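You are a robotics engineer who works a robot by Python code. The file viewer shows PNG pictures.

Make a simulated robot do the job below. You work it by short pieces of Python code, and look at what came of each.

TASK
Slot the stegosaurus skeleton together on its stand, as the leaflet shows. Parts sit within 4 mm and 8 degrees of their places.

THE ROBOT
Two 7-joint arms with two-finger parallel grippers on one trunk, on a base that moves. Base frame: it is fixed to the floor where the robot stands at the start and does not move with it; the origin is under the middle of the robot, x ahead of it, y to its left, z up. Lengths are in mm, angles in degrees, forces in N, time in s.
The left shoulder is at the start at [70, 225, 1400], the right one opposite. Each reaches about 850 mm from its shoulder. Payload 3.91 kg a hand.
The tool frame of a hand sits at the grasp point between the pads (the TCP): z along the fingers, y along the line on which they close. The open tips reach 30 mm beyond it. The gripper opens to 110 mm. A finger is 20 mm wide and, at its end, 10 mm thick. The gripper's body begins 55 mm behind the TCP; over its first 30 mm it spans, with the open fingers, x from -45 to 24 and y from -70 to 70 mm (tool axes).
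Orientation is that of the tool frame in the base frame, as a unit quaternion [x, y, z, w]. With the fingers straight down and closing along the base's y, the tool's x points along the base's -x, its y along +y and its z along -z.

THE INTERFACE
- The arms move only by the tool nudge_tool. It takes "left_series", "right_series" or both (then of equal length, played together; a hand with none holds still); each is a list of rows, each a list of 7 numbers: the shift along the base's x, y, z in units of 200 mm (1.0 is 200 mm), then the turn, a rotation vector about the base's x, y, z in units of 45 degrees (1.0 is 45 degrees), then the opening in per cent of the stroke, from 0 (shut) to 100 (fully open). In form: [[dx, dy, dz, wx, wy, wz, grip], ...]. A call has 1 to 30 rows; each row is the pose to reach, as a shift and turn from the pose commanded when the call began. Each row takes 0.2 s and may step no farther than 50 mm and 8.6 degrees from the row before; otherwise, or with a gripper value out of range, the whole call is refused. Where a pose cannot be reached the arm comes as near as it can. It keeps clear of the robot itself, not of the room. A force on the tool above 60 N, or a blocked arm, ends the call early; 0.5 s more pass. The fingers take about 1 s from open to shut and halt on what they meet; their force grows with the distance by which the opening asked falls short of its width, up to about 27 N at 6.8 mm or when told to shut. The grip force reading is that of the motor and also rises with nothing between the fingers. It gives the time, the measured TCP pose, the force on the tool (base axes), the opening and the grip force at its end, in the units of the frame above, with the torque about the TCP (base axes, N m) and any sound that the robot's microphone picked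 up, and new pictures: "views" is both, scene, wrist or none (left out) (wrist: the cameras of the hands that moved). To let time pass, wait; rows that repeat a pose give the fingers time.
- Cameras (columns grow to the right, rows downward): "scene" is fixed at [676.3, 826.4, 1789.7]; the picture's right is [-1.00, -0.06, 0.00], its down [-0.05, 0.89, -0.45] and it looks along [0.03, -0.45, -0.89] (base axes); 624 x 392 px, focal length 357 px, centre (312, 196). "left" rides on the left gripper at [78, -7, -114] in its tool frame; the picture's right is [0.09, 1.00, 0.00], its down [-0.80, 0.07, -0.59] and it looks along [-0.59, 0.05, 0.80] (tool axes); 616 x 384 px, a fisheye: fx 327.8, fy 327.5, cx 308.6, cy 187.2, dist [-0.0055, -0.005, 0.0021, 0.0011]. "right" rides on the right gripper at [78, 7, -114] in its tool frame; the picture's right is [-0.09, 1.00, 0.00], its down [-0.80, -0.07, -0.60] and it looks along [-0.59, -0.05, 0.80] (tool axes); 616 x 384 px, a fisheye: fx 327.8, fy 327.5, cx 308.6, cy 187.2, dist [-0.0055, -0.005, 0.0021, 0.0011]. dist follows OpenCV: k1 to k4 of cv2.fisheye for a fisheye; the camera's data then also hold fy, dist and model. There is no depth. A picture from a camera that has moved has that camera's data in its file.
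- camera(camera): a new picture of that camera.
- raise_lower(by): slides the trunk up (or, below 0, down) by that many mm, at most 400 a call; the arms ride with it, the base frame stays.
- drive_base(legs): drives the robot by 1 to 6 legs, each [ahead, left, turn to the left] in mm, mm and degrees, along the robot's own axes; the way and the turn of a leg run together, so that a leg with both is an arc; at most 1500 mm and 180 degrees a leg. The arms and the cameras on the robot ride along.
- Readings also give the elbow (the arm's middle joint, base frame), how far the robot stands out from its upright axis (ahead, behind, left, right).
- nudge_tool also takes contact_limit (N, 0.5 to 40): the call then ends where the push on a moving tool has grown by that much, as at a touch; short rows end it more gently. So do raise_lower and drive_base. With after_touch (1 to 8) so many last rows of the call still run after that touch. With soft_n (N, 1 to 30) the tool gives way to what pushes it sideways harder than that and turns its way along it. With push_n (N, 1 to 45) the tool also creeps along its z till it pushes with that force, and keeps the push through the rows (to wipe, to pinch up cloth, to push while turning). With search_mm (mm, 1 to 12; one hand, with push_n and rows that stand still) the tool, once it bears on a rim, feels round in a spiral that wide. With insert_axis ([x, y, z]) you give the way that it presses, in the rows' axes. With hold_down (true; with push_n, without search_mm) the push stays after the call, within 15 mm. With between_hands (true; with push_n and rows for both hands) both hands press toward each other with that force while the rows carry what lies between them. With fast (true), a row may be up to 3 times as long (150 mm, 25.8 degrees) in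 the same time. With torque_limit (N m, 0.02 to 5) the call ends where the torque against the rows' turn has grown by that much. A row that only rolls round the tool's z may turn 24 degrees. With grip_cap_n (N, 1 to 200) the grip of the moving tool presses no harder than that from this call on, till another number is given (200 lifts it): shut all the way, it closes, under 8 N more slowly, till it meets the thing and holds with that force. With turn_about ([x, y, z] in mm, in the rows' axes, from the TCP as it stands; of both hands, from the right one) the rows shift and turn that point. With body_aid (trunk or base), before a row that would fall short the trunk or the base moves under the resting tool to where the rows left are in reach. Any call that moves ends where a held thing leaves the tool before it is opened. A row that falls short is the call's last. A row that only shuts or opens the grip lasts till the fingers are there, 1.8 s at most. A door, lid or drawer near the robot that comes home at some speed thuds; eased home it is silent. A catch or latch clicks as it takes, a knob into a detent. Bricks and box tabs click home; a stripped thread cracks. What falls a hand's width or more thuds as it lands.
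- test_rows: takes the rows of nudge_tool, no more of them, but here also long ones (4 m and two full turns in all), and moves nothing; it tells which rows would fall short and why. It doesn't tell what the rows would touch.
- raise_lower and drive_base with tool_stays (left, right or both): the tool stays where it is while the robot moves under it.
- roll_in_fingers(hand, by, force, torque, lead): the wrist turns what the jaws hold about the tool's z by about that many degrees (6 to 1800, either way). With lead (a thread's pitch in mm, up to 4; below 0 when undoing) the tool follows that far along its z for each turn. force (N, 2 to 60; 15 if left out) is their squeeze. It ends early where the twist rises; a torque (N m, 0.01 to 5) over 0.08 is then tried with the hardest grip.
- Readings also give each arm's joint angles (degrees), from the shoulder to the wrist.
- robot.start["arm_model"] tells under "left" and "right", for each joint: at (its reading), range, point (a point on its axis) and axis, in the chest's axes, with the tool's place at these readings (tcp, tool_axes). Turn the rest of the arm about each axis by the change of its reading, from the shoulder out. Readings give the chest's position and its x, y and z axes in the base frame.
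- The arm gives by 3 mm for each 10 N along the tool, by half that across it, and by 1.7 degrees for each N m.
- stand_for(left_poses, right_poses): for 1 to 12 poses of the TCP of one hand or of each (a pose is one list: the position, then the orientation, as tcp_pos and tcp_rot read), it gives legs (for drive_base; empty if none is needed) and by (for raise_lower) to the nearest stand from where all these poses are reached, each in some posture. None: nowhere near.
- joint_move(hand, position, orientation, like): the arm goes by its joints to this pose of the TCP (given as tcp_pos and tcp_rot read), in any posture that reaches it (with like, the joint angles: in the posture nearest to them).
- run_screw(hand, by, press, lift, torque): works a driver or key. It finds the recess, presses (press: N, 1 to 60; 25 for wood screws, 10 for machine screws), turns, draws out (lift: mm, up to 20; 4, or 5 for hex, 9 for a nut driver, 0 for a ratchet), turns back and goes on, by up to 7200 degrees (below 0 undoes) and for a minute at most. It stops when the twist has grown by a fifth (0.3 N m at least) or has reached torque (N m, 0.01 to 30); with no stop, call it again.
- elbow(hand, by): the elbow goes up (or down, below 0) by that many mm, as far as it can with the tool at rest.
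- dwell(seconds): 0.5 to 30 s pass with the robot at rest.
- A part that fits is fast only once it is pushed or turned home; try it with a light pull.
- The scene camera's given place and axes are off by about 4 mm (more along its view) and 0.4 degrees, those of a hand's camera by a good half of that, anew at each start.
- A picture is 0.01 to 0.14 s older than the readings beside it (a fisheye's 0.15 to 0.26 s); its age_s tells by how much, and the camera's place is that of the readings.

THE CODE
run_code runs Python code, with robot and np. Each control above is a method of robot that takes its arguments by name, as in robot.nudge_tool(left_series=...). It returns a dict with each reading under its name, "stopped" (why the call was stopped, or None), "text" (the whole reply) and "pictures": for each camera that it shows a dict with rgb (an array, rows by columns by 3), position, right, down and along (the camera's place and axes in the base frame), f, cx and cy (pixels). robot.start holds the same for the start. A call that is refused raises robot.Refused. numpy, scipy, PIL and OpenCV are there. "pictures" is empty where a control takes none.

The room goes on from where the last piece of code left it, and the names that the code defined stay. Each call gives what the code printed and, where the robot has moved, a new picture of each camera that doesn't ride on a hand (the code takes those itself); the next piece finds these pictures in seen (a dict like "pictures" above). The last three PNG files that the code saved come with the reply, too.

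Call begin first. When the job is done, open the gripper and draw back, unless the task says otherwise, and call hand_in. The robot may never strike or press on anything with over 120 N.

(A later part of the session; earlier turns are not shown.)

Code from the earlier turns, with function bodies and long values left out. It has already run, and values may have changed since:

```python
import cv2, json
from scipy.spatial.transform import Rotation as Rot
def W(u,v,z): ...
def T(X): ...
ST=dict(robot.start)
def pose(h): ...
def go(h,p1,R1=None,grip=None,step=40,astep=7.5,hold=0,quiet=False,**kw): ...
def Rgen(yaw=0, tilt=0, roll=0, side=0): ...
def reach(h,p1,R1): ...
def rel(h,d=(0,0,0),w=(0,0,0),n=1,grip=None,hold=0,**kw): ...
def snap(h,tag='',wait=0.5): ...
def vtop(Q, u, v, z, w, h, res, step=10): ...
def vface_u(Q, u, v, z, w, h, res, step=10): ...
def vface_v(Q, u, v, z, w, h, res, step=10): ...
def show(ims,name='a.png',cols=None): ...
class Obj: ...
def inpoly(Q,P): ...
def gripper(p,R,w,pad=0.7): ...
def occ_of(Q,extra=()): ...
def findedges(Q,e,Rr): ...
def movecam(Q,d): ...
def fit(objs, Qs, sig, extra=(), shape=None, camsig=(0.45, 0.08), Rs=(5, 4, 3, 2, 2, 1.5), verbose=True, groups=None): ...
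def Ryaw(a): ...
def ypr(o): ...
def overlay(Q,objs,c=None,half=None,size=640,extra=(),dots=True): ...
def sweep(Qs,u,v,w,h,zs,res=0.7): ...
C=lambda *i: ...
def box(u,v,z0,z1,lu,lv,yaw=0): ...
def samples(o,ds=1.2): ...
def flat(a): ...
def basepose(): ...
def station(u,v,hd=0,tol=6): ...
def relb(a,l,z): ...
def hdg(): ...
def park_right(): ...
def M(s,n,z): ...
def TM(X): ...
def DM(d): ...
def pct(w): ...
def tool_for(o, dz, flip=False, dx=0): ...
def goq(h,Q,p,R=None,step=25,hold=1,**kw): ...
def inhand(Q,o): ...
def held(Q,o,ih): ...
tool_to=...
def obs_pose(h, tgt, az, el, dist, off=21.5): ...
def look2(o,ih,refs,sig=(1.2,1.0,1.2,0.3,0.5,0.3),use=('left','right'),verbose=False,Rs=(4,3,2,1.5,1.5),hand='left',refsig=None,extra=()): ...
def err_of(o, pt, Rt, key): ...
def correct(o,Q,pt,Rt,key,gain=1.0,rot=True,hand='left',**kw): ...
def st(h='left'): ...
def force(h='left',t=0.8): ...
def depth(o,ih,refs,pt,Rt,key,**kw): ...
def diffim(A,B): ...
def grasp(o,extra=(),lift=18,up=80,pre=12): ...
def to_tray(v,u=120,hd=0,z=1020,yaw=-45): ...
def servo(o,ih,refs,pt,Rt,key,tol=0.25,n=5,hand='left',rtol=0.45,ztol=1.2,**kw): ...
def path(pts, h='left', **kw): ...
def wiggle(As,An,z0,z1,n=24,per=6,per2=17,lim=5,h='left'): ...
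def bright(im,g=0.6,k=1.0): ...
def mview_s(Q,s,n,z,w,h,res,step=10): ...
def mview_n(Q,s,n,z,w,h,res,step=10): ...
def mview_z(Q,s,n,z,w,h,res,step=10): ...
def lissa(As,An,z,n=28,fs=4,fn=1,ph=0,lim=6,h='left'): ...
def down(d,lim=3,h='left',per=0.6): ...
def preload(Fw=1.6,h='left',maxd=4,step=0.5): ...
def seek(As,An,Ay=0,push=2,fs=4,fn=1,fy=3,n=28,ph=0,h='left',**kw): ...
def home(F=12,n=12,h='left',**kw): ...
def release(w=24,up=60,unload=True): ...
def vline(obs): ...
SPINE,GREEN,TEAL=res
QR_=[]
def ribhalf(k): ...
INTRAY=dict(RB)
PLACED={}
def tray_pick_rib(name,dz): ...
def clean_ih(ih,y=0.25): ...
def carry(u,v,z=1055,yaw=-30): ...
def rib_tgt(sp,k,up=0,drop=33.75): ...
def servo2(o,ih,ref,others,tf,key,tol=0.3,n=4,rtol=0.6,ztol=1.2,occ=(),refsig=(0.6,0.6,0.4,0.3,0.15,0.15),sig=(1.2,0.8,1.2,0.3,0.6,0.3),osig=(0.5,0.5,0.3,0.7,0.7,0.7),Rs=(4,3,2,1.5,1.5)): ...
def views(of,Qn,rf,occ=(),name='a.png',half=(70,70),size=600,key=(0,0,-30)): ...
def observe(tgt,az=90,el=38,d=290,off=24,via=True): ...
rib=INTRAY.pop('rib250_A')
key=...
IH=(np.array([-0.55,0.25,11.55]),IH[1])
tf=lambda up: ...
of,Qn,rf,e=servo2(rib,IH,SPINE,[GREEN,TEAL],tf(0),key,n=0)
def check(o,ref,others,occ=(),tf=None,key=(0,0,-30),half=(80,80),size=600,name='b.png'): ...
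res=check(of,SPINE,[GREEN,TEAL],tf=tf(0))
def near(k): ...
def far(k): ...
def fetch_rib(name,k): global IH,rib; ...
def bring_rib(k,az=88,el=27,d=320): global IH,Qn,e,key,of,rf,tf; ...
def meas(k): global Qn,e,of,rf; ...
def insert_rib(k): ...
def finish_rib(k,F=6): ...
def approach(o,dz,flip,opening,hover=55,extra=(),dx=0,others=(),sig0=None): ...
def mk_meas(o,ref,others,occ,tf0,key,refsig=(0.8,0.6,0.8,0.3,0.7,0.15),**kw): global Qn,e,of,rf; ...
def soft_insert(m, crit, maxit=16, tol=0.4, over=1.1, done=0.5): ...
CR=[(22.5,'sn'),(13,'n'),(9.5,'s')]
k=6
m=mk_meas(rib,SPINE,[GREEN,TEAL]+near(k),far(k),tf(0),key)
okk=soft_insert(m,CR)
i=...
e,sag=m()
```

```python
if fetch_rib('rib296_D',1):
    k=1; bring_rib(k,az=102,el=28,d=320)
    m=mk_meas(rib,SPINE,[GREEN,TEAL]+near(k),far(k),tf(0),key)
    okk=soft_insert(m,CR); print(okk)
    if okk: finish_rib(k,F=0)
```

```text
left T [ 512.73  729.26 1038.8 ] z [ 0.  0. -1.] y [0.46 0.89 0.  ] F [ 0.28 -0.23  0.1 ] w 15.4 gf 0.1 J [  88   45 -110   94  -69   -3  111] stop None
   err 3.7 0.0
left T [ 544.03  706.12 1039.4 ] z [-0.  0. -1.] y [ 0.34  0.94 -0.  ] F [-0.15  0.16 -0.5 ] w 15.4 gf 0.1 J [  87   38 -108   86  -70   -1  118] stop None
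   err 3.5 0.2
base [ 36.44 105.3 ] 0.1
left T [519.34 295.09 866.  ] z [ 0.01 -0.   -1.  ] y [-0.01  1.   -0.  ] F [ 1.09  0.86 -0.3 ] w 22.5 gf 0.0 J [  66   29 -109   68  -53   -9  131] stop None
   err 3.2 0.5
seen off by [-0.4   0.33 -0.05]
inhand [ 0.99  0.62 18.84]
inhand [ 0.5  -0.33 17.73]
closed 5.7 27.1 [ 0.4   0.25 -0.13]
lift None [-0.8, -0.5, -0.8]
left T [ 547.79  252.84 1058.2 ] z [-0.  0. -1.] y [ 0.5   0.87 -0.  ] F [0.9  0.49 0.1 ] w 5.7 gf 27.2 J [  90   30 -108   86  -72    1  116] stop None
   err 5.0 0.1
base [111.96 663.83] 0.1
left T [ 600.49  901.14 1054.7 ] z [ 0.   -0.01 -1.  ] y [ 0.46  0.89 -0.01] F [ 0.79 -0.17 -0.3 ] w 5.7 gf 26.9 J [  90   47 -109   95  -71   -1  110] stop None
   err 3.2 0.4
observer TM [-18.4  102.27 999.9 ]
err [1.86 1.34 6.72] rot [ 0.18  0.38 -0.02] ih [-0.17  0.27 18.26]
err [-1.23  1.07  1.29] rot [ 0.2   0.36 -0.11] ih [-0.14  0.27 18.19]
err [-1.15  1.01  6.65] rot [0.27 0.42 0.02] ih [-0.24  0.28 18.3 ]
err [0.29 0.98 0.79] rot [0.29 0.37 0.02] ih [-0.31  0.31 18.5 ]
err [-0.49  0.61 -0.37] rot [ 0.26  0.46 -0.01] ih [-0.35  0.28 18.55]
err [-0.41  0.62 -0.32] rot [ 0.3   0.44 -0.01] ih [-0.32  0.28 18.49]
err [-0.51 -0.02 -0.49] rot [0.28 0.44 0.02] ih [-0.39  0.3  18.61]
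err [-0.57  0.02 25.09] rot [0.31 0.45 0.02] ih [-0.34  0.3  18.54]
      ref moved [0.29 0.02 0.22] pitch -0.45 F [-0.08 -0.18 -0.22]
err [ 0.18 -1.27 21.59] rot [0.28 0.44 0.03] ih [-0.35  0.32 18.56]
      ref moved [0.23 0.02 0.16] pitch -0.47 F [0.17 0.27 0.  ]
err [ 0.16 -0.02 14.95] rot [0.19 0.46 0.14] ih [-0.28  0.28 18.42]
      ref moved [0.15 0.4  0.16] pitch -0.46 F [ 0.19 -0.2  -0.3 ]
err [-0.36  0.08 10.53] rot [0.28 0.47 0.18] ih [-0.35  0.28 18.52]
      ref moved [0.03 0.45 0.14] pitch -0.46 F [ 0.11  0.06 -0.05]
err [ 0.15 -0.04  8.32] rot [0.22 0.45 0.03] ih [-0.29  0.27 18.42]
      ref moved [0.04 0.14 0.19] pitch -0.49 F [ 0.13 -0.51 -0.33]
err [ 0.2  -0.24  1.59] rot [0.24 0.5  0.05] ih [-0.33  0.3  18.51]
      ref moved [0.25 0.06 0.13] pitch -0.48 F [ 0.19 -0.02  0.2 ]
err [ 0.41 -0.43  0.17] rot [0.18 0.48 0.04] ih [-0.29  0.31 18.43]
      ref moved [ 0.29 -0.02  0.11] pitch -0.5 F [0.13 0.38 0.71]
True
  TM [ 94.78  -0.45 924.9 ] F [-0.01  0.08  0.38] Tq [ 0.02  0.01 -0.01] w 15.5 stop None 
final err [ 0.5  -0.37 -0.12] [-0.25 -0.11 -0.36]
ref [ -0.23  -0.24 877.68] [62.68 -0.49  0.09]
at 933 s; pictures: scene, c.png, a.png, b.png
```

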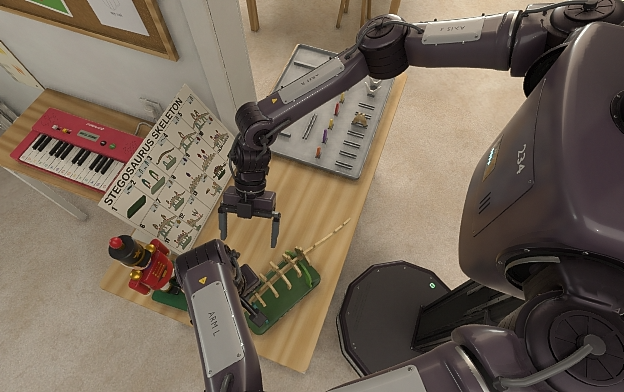

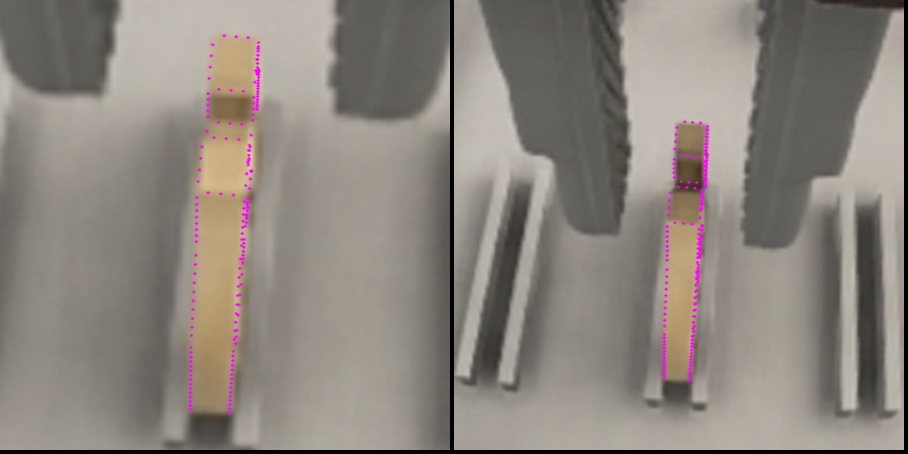

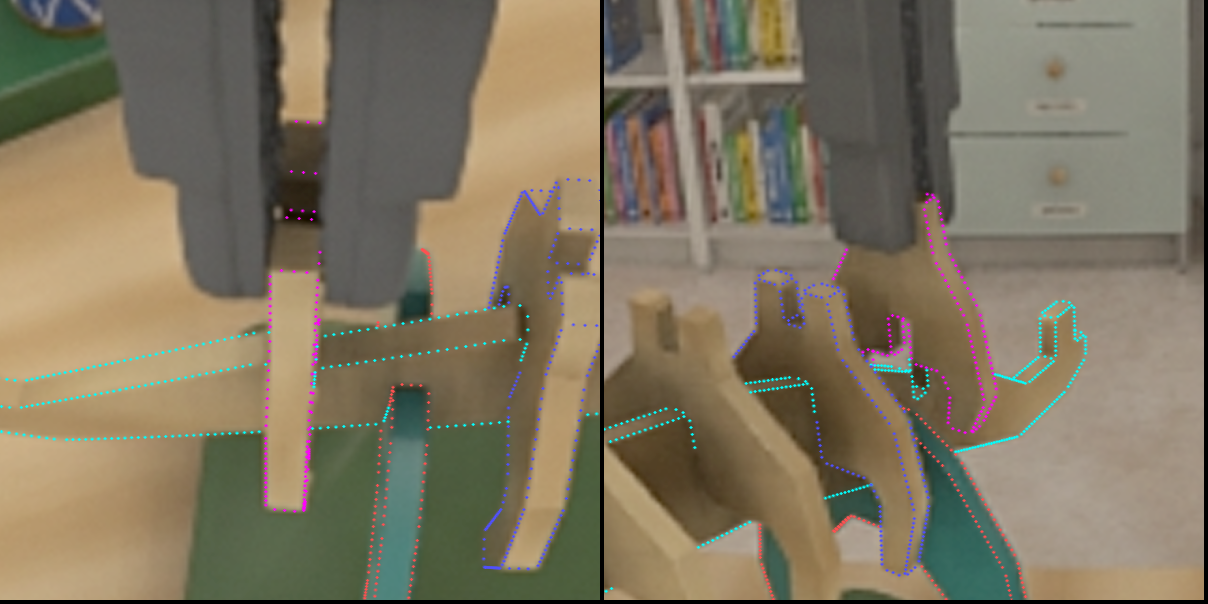

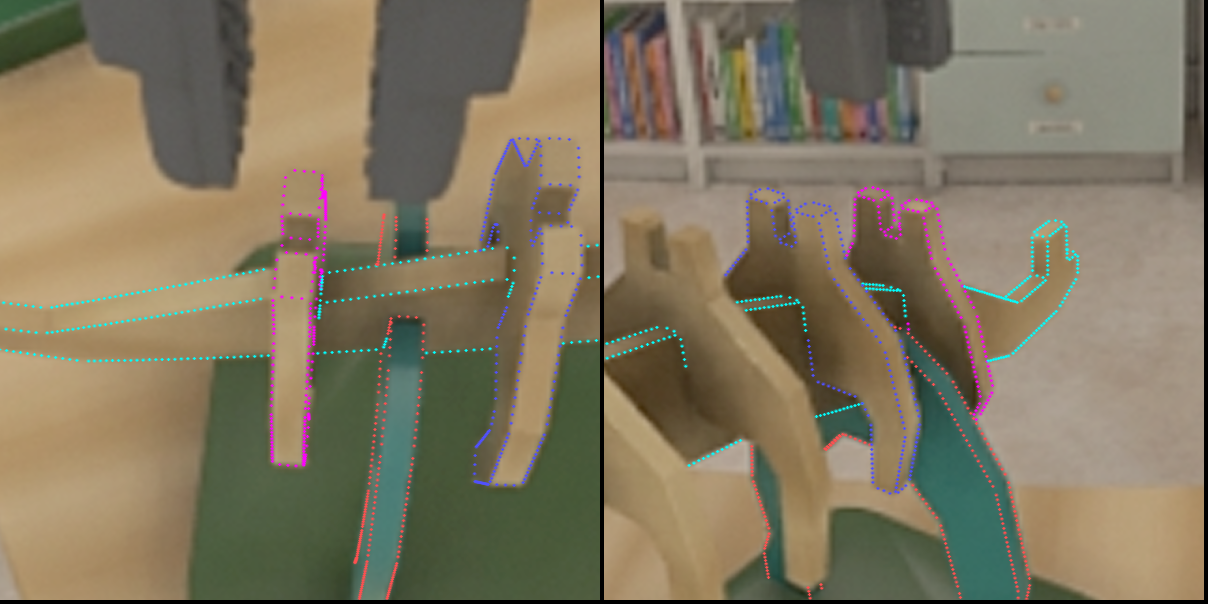

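```python
if fetch_rib('rib158_D',7):
    k=7; bring_rib(k,az=88,el=27,d=320)
    m=mk_meas(rib,SPINE,[GREEN,TEAL]+near(k),far(k),tf(0),key)
    okk=soft_insert(m,CR); print(okk)
    if okk: finish_rib(k,F=0)
```

```text
base [ 32.46 -28.22] 0.0
seen off by [-0.46 -1.26 -0.03]
inhand [ 1.63  0.82 16.26]
inhand [-0.21  0.26 16.62]
closed 5.6 27.1 [ 0.14  0.05 -0.24]
lift None [-0.6, -0.2, -0.2]
left T [517.95 160.69 978.5 ] z [-0.01  0.   -1.  ] y [-0.01  1.    0.01] F [-0.1  -0.35 -0.3 ] w 5.6 gf 27.0 J [  77   36 -106   84  -66   -8  139] stop None
   err 4.2 0.0
left T [ 545.89  118.39 1056.3 ] z [ 0. -0. -1.] y [ 0.5   0.87 -0.  ] F [-0.55 -0.59  0.9 ] w 5.6 gf 27.3 J [  90   30 -108   86  -71    1  116] stop None
   err 4.9 0.2
base [ 21.99 458.69] 0.1
left T [ 497.74  700.72 1002.1 ] z [-0.  0. -1.] y [ 0.46  0.89 -0.  ] F [-0.2  -0.38  0.3 ] w 5.6 gf 26.8 J [  84   45 -112   91  -64   -5  109] stop None
   err 3.6 0.2
observer TM [-266.15   71.27 1004.4 ]
err [-0.25 -1.55  7.81] rot [-0.2   0.19  0.07] ih [-0.58  0.27 17.13]
err [-1.54  0.48 -1.33] rot [0.07 0.11 0.04] ih [-0.8   0.27 17.24]
err [-1.31  0.4   4.14] rot [0.07 0.09 0.15] ih [-0.81  0.3  17.31]
err [-0.15 -0.2   1.5 ] rot [0.02 0.15 0.18] ih [-0.74  0.29 17.13]
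err [ 0.4  -0.39  1.08] rot [ 0.19 -0.01  0.14] ih [-0.97  0.31 17.58]
err [-0.31  0.59  0.18] rot [0.04 0.01 0.14] ih [-0.82  0.28 17.38]
err [-0.25  0.62  1.03] rot [0.05 0.14 0.2 ] ih [-0.85  0.29 17.29]
err [-0.35  0.62 26.51] rot [0.03 0.13 0.19] ih [-0.85  0.29 17.27]
      ref moved [-0.2   0.76  0.31] pitch -0.42 F [ 0.34 -0.1  -0.12]
err [ 0.61  0.12 23.59] rot [ 0.15 -0.    0.11] ih [-0.92  0.28 17.53]
      ref moved [-0.71  0.8  -0.05] pitch -0.6 F [ 0.12  0.11 -0.04]
err [ 0.07  0.78 20.31] rot [-0.06  0.11  0.18] ih [-0.74  0.27 17.19]
      ref moved [-0.24  0.73  0.3 ] pitch -0.44 F [-0.31  0.22 -0.06]
err [-0.66  0.14 14.3 ] rot [0.16 0.03 0.05] ih [-0.88  0.27 17.38]
      ref moved [-0.48  1.1  -0.19] pitch -0.58 F [ 0.13 -0.42 -0.1 ]
err [-1.3   0.12 12.32] rot [-0.25  0.14  0.09] ih [-0.52  0.23 17.01]
      ref moved [0.   1.13 0.08] pitch -0.47 F [ 0.01 -0.49  0.02]
   slide
err [-0.63  0.15 11.82] rot [ 0.09 -0.06  0.2 ] ih [-0.81  0.26 17.39]
      ref moved [-0.57  0.65 -0.08] pitch -0.6 F [ 0.26 -0.33  0.02]
err [0.73 0.14 7.89] rot [ 0.08 -0.05  0.11] ih [-0.89  0.26 17.41]
      ref moved [-0.75  0.77 -0.05] pitch -0.64 F [ 0.11 -0.3  -0.22]
err [0.16 0.07 0.74] rot [ 0.29  0.24 -0.02] ih [-0.67  0.27 17.25]
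      ref moved [-0.33  1.09  0.07] pitch -0.42 F [-0.07 -0.64  0.03]
err [0.17 0.11 0.62] rot [ 0.38  0.24 -0.05] ih [-0.8   0.26 17.29]
      ref moved [-0.36  1.11  0.12] pitch -0.43 F [-0.06 -0.33 -0.5 ]
err [0.86 0.13 0.14] rot [ 0.2  -0.05 -0.04] ih [-0.96  0.24 17.58]
      ref moved [-1.16  0.9  -0.17] pitch -0.74 F [0.06 0.06 0.29]
True
  TM [-134.48    1.6   933.  ] F [0.11 0.2  0.05] Tq [0.   0.   0.01] w 15.4 stop None 
final err [0.66 0.14 0.08] [0.1  0.09 0.2 ]
ref [ -0.78  -0.25 877.51] [62.84 -0.52 -0.09]
at 1013 s; pictures: scene, c.png, a.png, b.png
```

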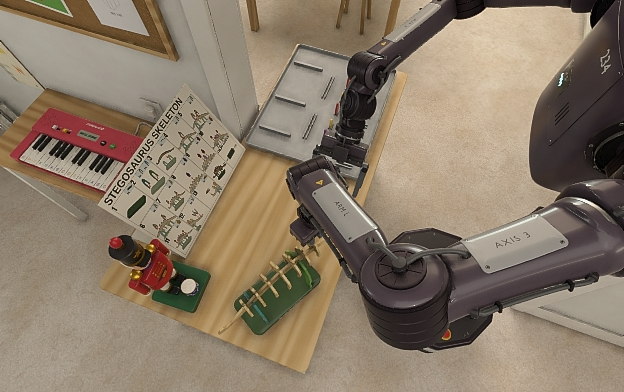

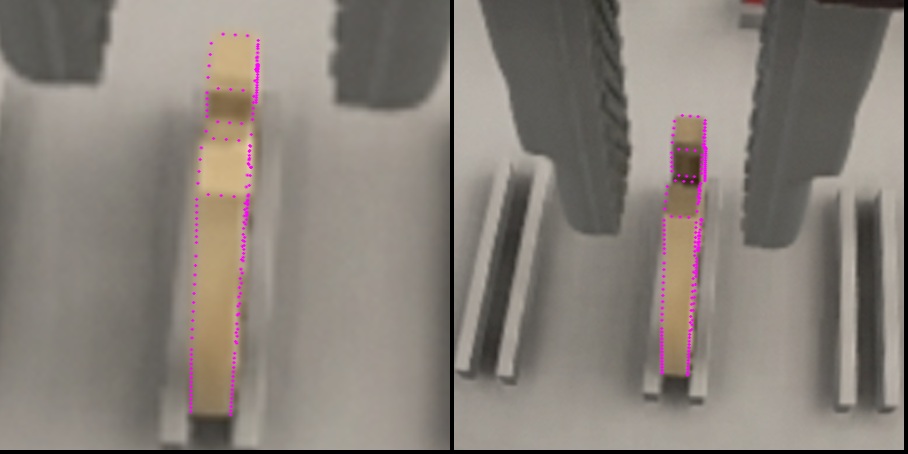

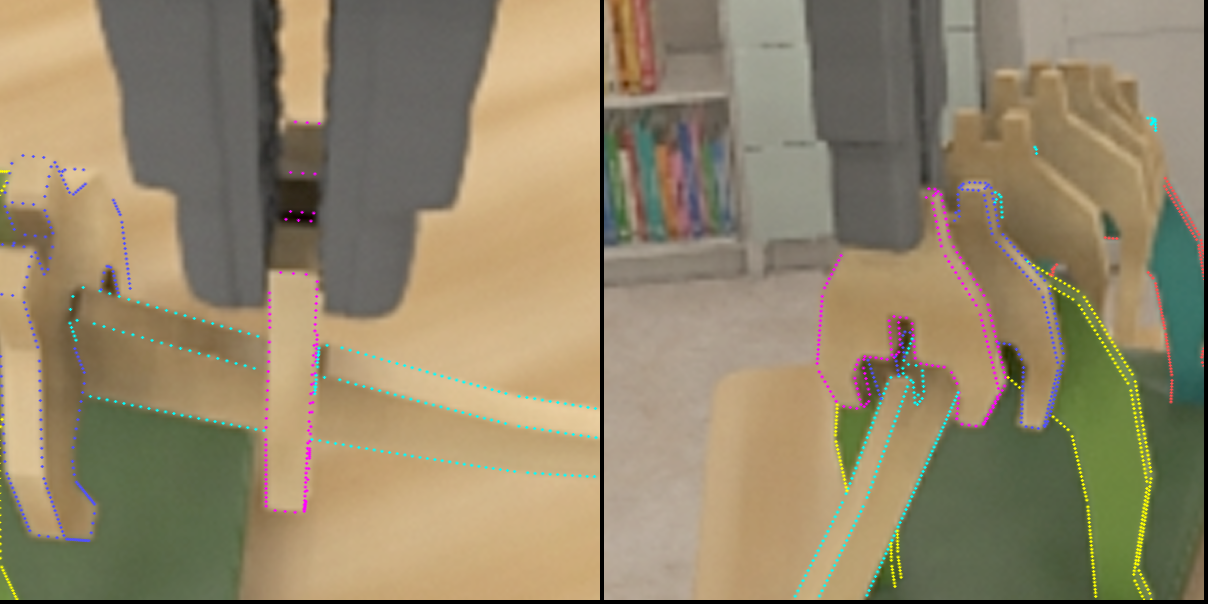

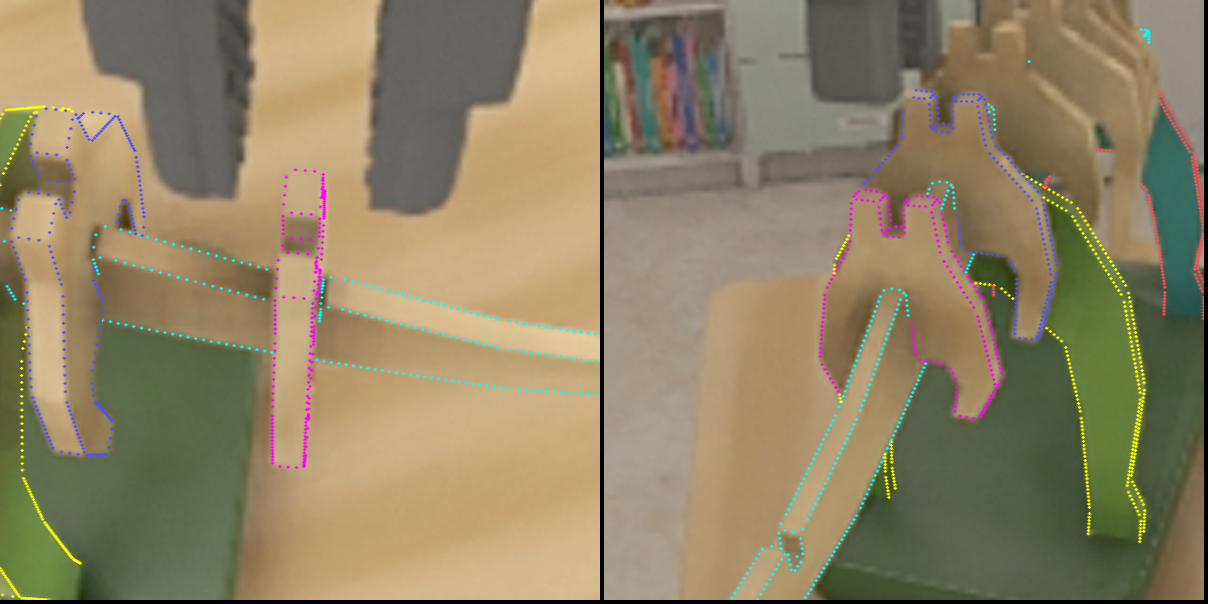

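```python
SPINE=res[1] if False else SPINE
to_tray(-20,u=60,z=1040,yaw=-20)
QP=[]
for (u,v,z,yaw,tilt) in [(560,310,830,0,28),(560,190,830,0,28),(560,70,830,0,28),(545,-30,870,0,20),(600,-20,865,-90,10),(606,120,865,-90,10),(606,260,865,-90,10),(524,70,810,-90,32)]:
    p=W(u,v,z); R=Rgen(yaw,tilt); p0=pose('left')[0]
    if z<840 and yaw!=0: go('left',W(524,200,880),R,quiet=True,grip=100)
    if p0[2]>1000: go('left',W(u,v,900),R,quiet=True,grip=100)
    if z>840 and p0[2]<840: go('left',[p0[0],p0[1],880],quiet=True)
    o,t=reach('left',p,R)
    if not o: print('skip',u,v,t); continue
    go('left',p,R,hold=2,quiet=True,grip=100,step=25); QP.append(snap('left','plates'))
go('left',pose('left')[0]+[0,0,70],quiet=True)
show([cv2.resize(q['rgb'][:225,60:560][::-1,::-1],None,fx=1.5,fy=1.5,interpolation=cv2.INTER_CUBIC) for q in QP],'a.png',2)
```

```text
left T [ 494.93  695.96 1039.4 ] z [-0.01  0.01 -1.  ] y [0.46 0.89 0.  ] F [-0.55  0.77 -0.3 ] w 15.4 gf 0.1 J [  88   46 -110   96  -69   -4  112] stop None
   err 4.5 0.3
left T [ 535.49  658.22 1039.7 ] z [-0.  0. -1.] y [ 0.34  0.94 -0.  ] F [ 0.66 -0.42  0.  ] w 15.4 gf 0.0 J [  86   37 -108   85  -70   -1  119] stop None
   err 4.1 0.2
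base [ 58.65 -18.81] 0.1
left T [558.26 310.04 895.7 ] z [ 0.47  0.   -0.88] y [-0.  1.  0.] F [0.65 0.94 0.  ] w 109.9 gf 0.0 J [  65   57 -116   88  -15  -24  110] stop None
   err 4.6 0.2
left T [562.19 308.85 833.1 ] z [ 0.47  0.   -0.88] y [-0.  1.  0.] F [0.23 0.6  0.1 ] w 109.9 gf 0.0 J [  57   48 -117   74   -8  -20  111] stop None
   err 4.0 0.2
left T [604.61 261.42 862.2 ] z [-0.   -0.17 -0.99] y [ 1.   -0.01 -0.  ] F [ 0.37 -0.51  0.5 ] w 109.9 gf 0.1 J [  70   27 -126   47  -37   22   34] stop None
   err 3.4 0.4
left T [525.87 196.47 885.3 ] z [-0.   -0.53 -0.85] y [ 1. -0.  0.] F [-0.43  0.7   0.2 ] w 109.9 gf 0.0 J [  66   45 -117   72  -27   24   33] stop None
   err 6.6 0.1
at 1050 s; pictures: scene, a.png
```

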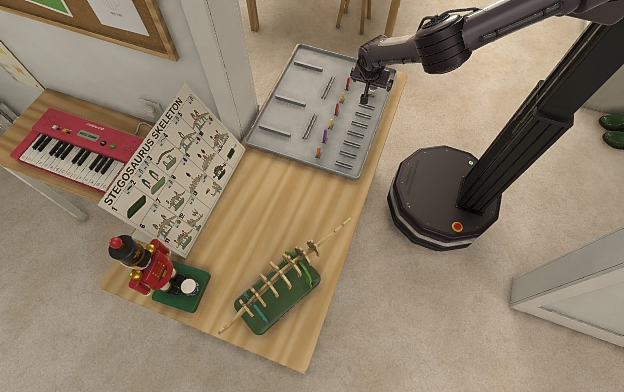

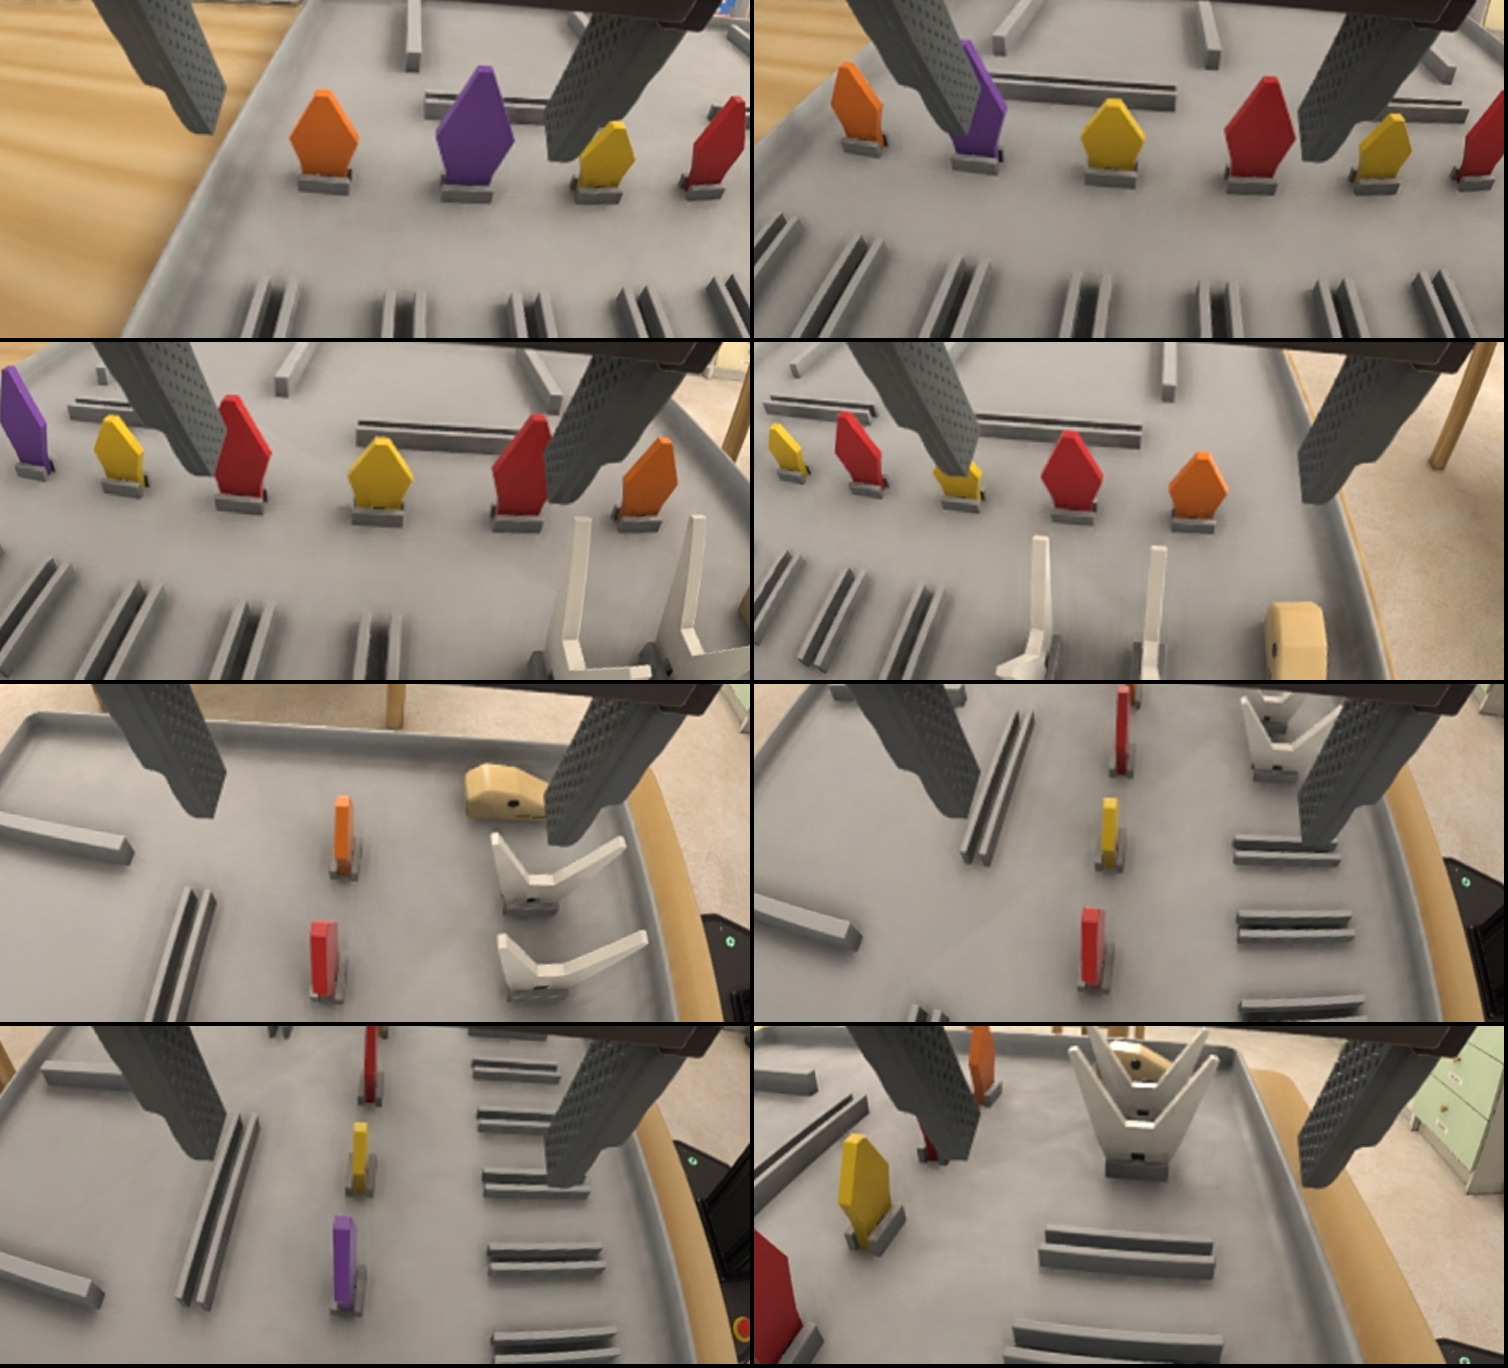

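```python
show([vtop(QP[6],610,230,752,130,40,0.1,5),vtop(QP[5],610,100,752,130,40,0.1,5)],'a.png',1)
show([bright(vface_u(QP[q],u,v,778,44,70,0.1,5),0.7) for q,u,v in [(0,606,328),(0,606.5,267),(1,607,204),(1,607.5,141)]],'b.png')
show([bright(vface_v(QP[7],524.5,10.2,778,70,70,0.1,5),0.9)],'c.png')
```

```text
at 1050 s; pictures: a.png, b.png, c.png
```

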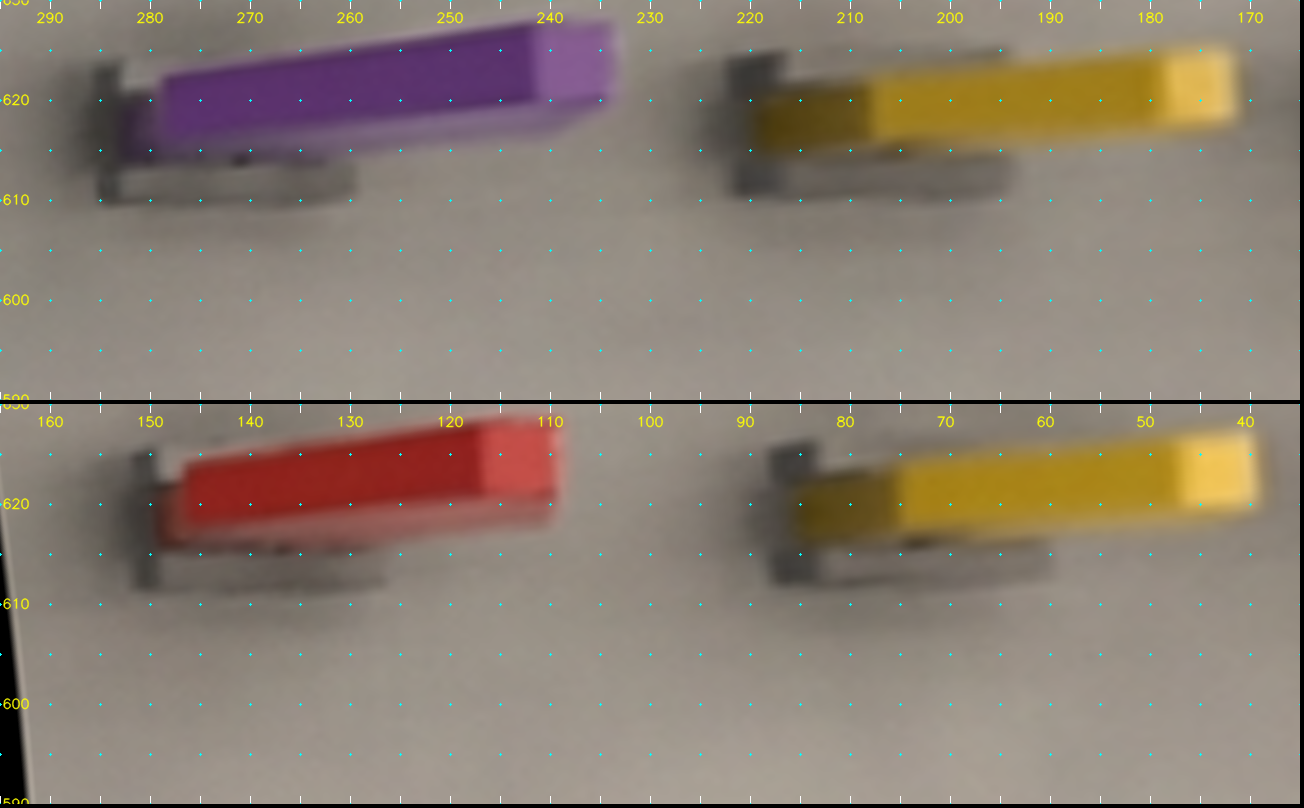

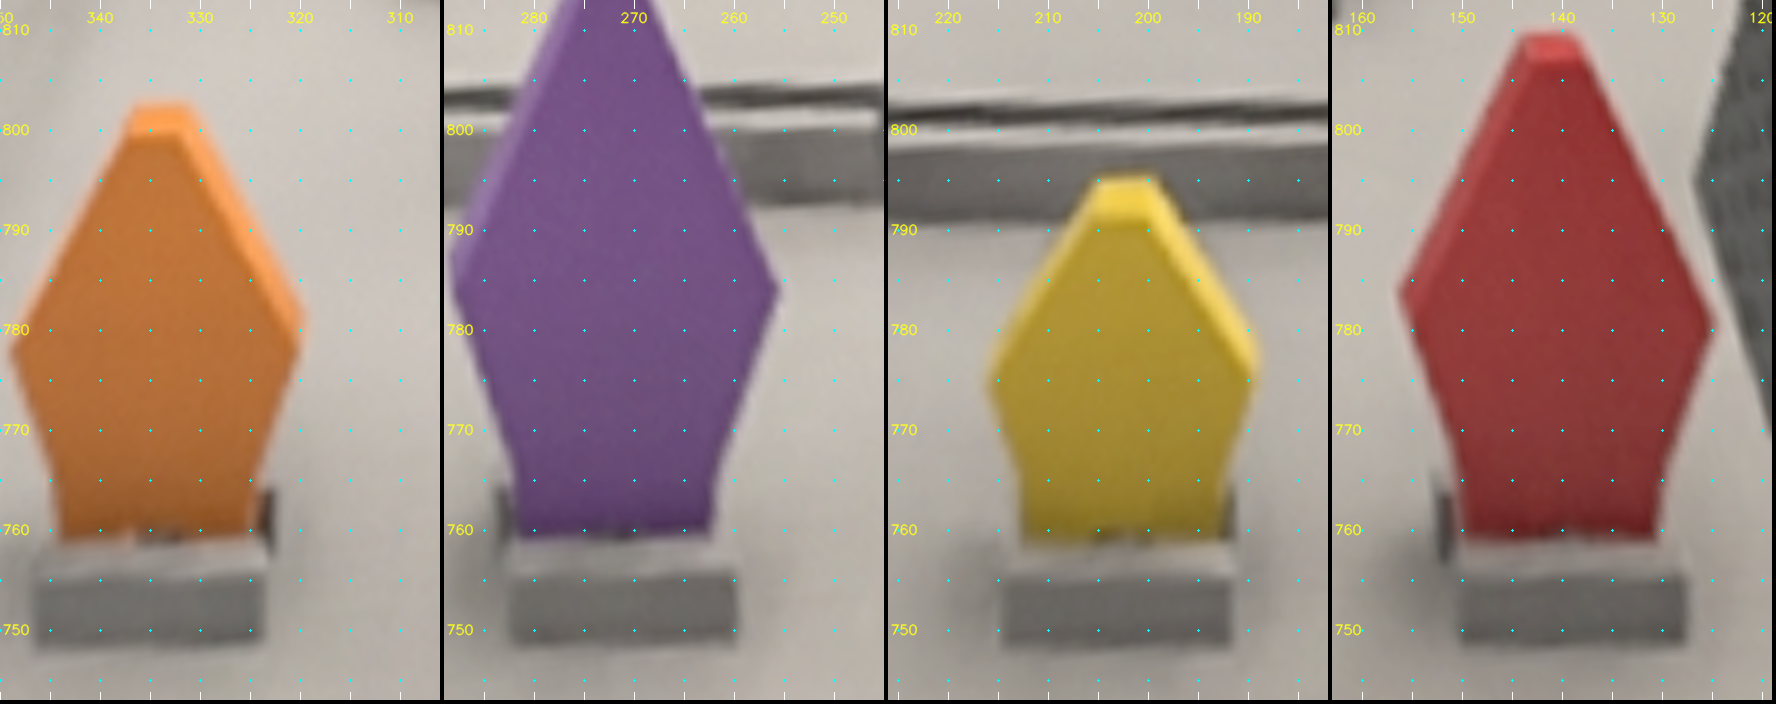

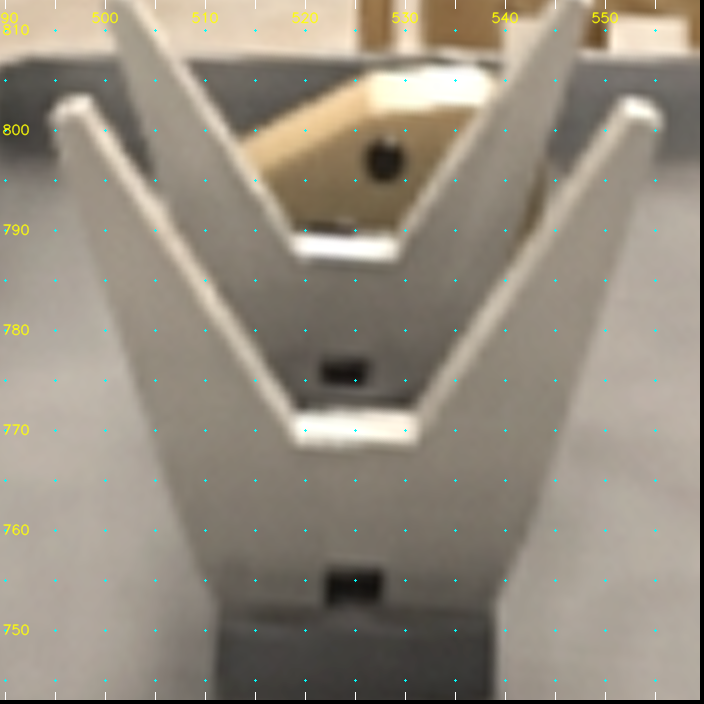

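```python
show([bright(vface_u(QP[q],u,v,778,44,80,0.1,5),0.7) for q,u,v in [(0,613.9,337),(0,614.5,270),(1,615.1,204),(1,615.8,138)]],'b.png')
```

```text
at 1050 s; pictures: b.png
```

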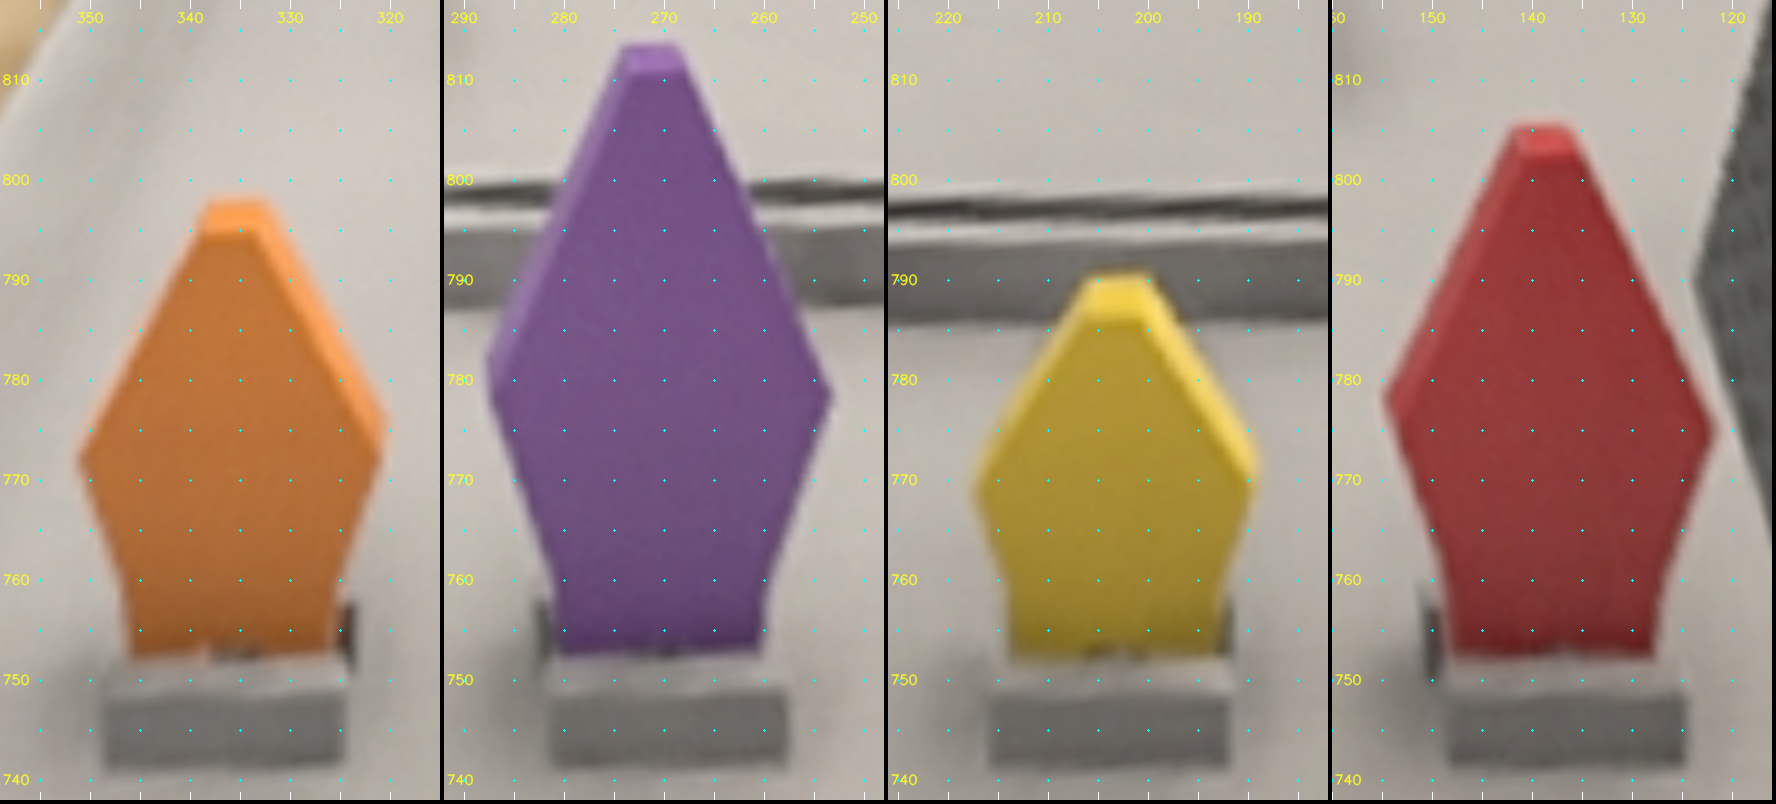

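```python
PD={'purple':(57.3,17.2,25),'red':(49,16.3,21.5),'orange':(41.2,15.2,18.5),'yellow':(33,14.2,15)}
def platehalf(c):
    H,w,h2=PD[c]; return [(3,H),(w,h2),(10.7,5.5),(9.5,-7.5),(3.25,-7.5),(3.25,0)]
PL=[Obj('%s%d'%(c,i),half=platehalf(c),t=5.7,p=W(616.7+0.55*i,336.1-66*i,753.5),R=Ryaw(90.5)) for i,c in enumerate(['orange','purple','yellow','red','yellow','red','orange'])]
prails=[box(T(o.p)[0],T(o.p)[1],740,755,14,25) for o in PL]
Qs=QP[:7]+QR_[6:]
P1,Qn=fit(PL,Qs,{o.name:[1.5,1.5,1,0.3,0.2,0.5] for o in PL},extra=prails,Rs=(5,4,3,2),verbose=False)
P2,Qn=fit(P1,Qs,{o.name:[1,1,0.2,0.3,0.2,0.5] for o in PL},extra=prails,Rs=(3,2,1.5),shape={o.name:(0.35,0.1) for o in PL})
for o in P2: print(o.name,o.half.round(1).tolist())
SK=[Obj('spike%d'%i,half=[(6,12.7),(27,45),(30.2,44.5),(17.5,4),(12,-10),(3.25,-10),(3.25,0)],t=5.7,p=W(524.8+0.4*i,v,756),R=Ryaw(0.5)) for i,v in enumerate([7.4,-36.5])]
srails=[box(T(o.p)[0],T(o.p)[1],740,754.5,27,14) for o in SK]
Qs=[QP[7],QP[3],QP[4],QP[2],QR_[3],QR_[4],QR_[6]]
K1,Qk=fit(SK,Qs,{o.name:[1.5,1.5,1,0.3,0.2,0.5] for o in SK},extra=srails,Rs=(5,4,3,2),verbose=False)
K2,Qk=fit(K1,Qs,{o.name:[1,1,0.2,0.3,0.2,0.5] for o in SK},extra=srails,Rs=(3,2,1.5),shape={o.name:(0.6,0.1) for o in SK})
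for o in K2: print(o.name,o.half.round(1).tolist())
show([overlay(Qn[1],P2,c=(308,90),half=130,size=750,extra=prails),overlay(Qk[0],K2,c=K2[0].w([0,0,20]),half=70,size=750,extra=srails)],'a.png')
INTRAY.update({o.name:o for o in P2+K2})
```

```text
fit n 5451 rms 0.25 cam moves [0.4 0.5 0.3 0.1 0.5 0.2 0.5 0.4 0.4 0.4]
   orange0 T [616.61 335.9  753.22] ypr [90.42  0.11 -0.08] d [ 0.04 -0.07 -0.01 -0.01  0.03 -0.06] sd [0.25 0.27 0.18 0.25 0.18 0.38] t 5.71
   purple1 T [617.28 269.92 752.97] ypr [90.54  0.16  0.08] d [-0.01 -0.05 -0.01  0.01  0.05  0.01] sd [0.2  0.22 0.17 0.16 0.13 0.24] t 5.71
   yellow2 T [618.06 203.88 753.57] ypr [90.63  0.02 -0.09] d [-0.01 -0.06 -0.01 -0.06  0.01  0.04] sd [0.19 0.22 0.17 0.26 0.18 0.36] t 5.74
   red3 T [618.68 137.93 753.27] ypr [90.49  0.04  0.02] d [-0.05 -0.05  0.01 -0.03  0.02 -0.04] sd [0.18 0.21 0.17 0.18 0.14 0.27] t 5.68
   yellow4 T [619.46  71.86 753.58] ypr [90.88 -0.04 -0.13] d [-0.03 -0.06 -0.01 -0.07 -0.01  0.16] sd [0.19 0.22 0.17 0.26 0.19 0.36] t 5.73
   red5 T [619.9    5.94 753.36] ypr [90.72 -0.1   0.31] d [ 0.01  0.    0.    0.08 -0.04 -0.03] sd [0.22 0.23 0.17 0.19 0.16 0.29] t 5.71
   orange6 T [620.68 -60.03 753.31] ypr [90.62 -0.07 -0.01] d [ 0.   -0.02 -0.01 -0.02 -0.02 -0.02] sd [0.28 0.27 0.18 0.23 0.18 0.35] t 5.69
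orange0 [[2.9, 41.2], [15.2, 18.5], [10.8, 5.5], [9.5, -7.5], [3.2, -7.5], [3.2, -0.0]]
purple1 [[2.8, 57.4], [17.2, 24.8], [10.7, 5.5], [9.5, -7.5], [3.3, -7.5], [3.3, 0.0]]
yellow2 [[2.9, 33.0], [14.2, 15.0], [10.8, 5.4], [9.5, -7.5], [3.2, -7.5], [3.2, -0.0]]
red3 [[2.8, 49.2], [16.2, 21.4], [10.7, 5.5], [9.5, -7.5], [3.2, -7.5], [3.2, -0.0]]
yellow4 [[3.0, 33.0], [14.2, 15.0], [10.9, 5.5], [9.5, -7.5], [3.2, -7.5], [3.2, 0.0]]
red5 [[2.8, 49.1], [16.2, 21.4], [10.7, 5.5], [9.5, -7.5], [3.3, -7.5], [3.3, 0.0]]
orange6 [[2.9, 41.3], [15.1, 18.4], [10.8, 5.5], [9.5, -7.5], [3.2, -7.5], [3.2, -0.0]]
fit n 3195 rms 0.3 cam moves [0.7 0.2 0.7 0.5 0.1 0.6 0.3]
   spike0 T [524.9    5.3  756.45] ypr [ 0.47  0.06 -0.09] d [-0.09  0.07 -0.    0.16  0.06  0.11] sd [0.22 0.24 0.18 0.13 0.1  0.12] t 5.85
   spike1 T [525.31 -34.69 757.74] ypr [ 0.42  0.08 -0.21] d [ 0.53 -0.46 -0.16 -0.09  0.11 -0.42] sd [0.23 0.28 0.18 0.21 0.14 0.19] t 5.65
spike0 [[6.0, 12.6], [27.8, 45.3], [30.8, 44.5], [17.7, 4.0], [11.6, -9.8], [3.2, -10.0], [3.0, -0.3]]
spike1 [[6.1, 11.4], [27.6, 44.2], [30.4, 44.1], [16.2, 4.4], [11.8, -9.9], [3.2, -10.0], [3.2, 0.6]]
at 1050 s; pictures: a.png
```

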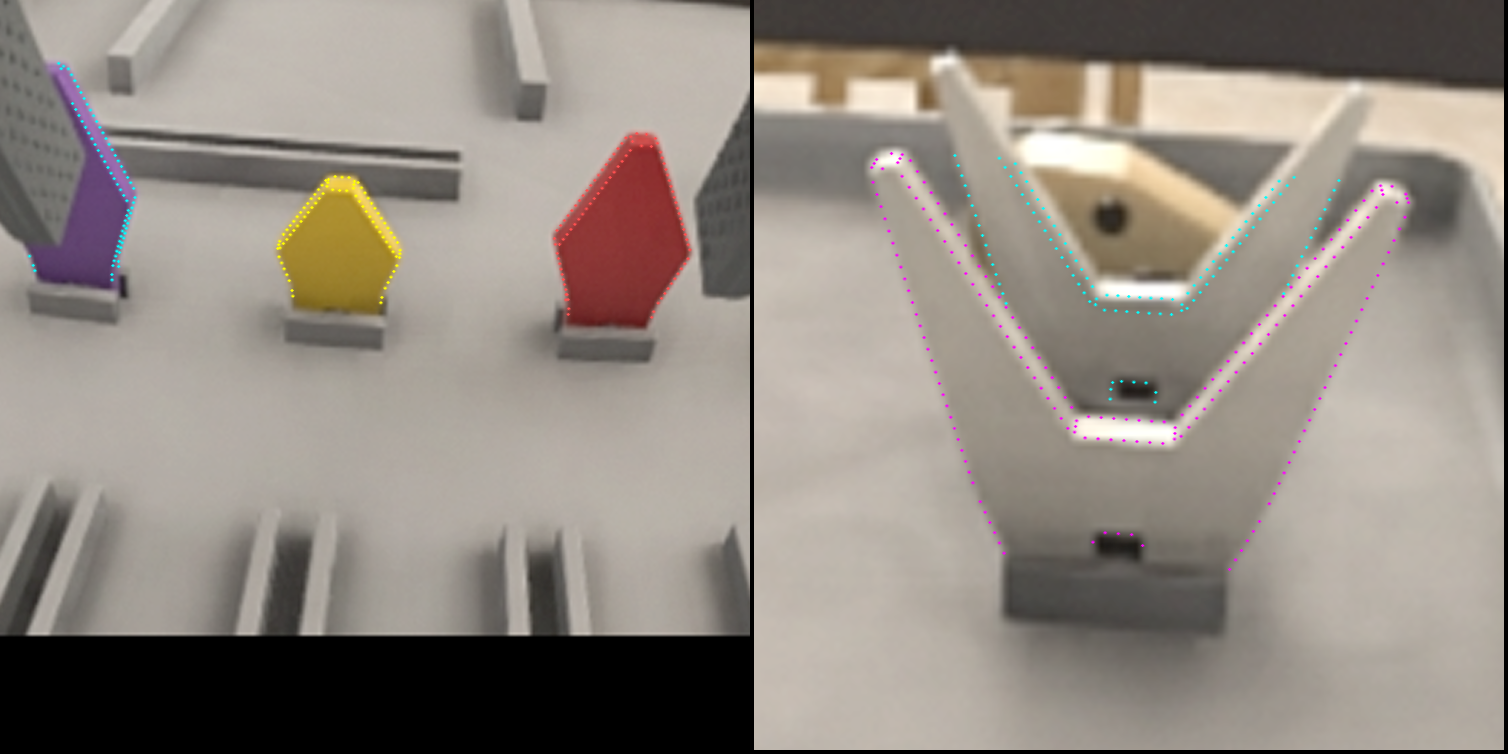

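```python
PTIP={'purple':24,'red':21,'orange':17,'yellow':14}
PLATES={}
def fetch_plate(name,drive=True):
    global part,IH
    o=INTRAY[name]; v=T(o.p)[1]; c=name[:-1]
    if drive: to_tray(v-190,u=115,z=1050,yaw=-80)
    others=[x for k,x in INTRAY.items() if k!=name]
    dz=PTIP[c]+30
    g=approach(o,dz,True,22,hover=45,extra=prails,others=others)
    if g is None or abs(g[1][0][1])>1.1 or abs(g[1][0][0])>2.5 or abs(g[1][0][2]-dz)>2: print('CHECK'); return False
    part=INTRAY.pop(name); R0=Rot.from_rotvec([np.pi,0,0]); d=(g[1][1]*R0.inv()).as_rotvec(); d[[0,2]]=0
    IH=(np.array([g[1][0][0],0.25,g[1][0][2]]),Rot.from_rotvec(d)*R0)
    return grasp(part,up=100) and ST['left_grip_width']>4.5
def plate_tgt(rb,up=0):
    return rb.w([0,0,-9.65])+[0,0,up], rb.R*Rot.from_euler('z',90,degrees=True)
def pnear(k): return [SPINE]+near(k)+[PLATES[j] for j in (k-1,k+1) if j in PLATES]
def pfar(k): return [GREEN,TEAL]+[o for j,o in PLACED.items() if abs(j-k)>1]+[o for j,o in PLATES.items() if abs(j-k)>1]
RSIG=(0.8,0.8,0.5,1.0,0.8,0.8)
def bring_plate(k,az=105,el=28,d=315):
    global of,Qn,rf,e,IH,tf,key
    pt,Rt=plate_tgt(PLACED[k]); u,v,_=T(pt)
    carry(min(115,u-478),v-235,z=1070,yaw=-100)
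    p,R=tool_to(pt+[0,0,32],Rt,IH); print('tool x',DM(R.apply([1,0,0])))
    go('left',[p[0],p[1],1075],R,quiet=True); r=go('left',p,R,step=6,hold=2,contact_limit=2.5,quiet=True)
    observe(pt+[0,0,5],az=az,el=el,d=d)
    key=np.array([0,0,-3.]); tf=lambda up:(lambda rb:plate_tgt(rb,up))
    of,Qn,rf,e=servo2(part,IH,PLACED[k],pnear(k),tf(26),key,n=1,occ=pfar(k),tol=0.8,refsig=RSIG,rtol=1.2)
    IH=inhand(Qn[0],of)
    views(of,Qn,rf,pfar(k),'a.png',half=(80,70),size=700,key=(0,0,-5))
station(115,80)
if fetch_plate('purple1',drive=False): bring_plate(4)
```

```text
base [118.08  78.88] 0.2
seen off by [ 0.32  0.65 -0.04]
inhand [-2.4  -0.72 55.05]
inhand [-0.66 -0.21 54.56]
closed 5.3 27.1 [ 0.03 -0.09  0.27]
lift None [0.0, -0.2, -0.4]
base [ 68.1  562.18] 0.0
tool x [1. 0. 0.]
right T [ 596.73  655.61 1040.8 ] z [-0.16  0.6  -0.79] y [-0.97 -0.26 -0.  ] F [ 0.55 -0.77 -0.1 ] w 110.1 gf 0.1 J [ 72   9 -93  58 -54  20  35] stop None
   err 3.6 0.2
observer TM [-124.28  106.73 1040.8 ]
err [ 1.03 -1.3   4.12] rot [-0.25 -0.27 -0.55] ih [-0.41  0.24 53.42]
err [-0.86  0.09  0.41] rot [-0.29 -0.32 -0.51] ih [-0.36  0.2  53.39]
at 1086 s; pictures: scene, c.png, a.png
```

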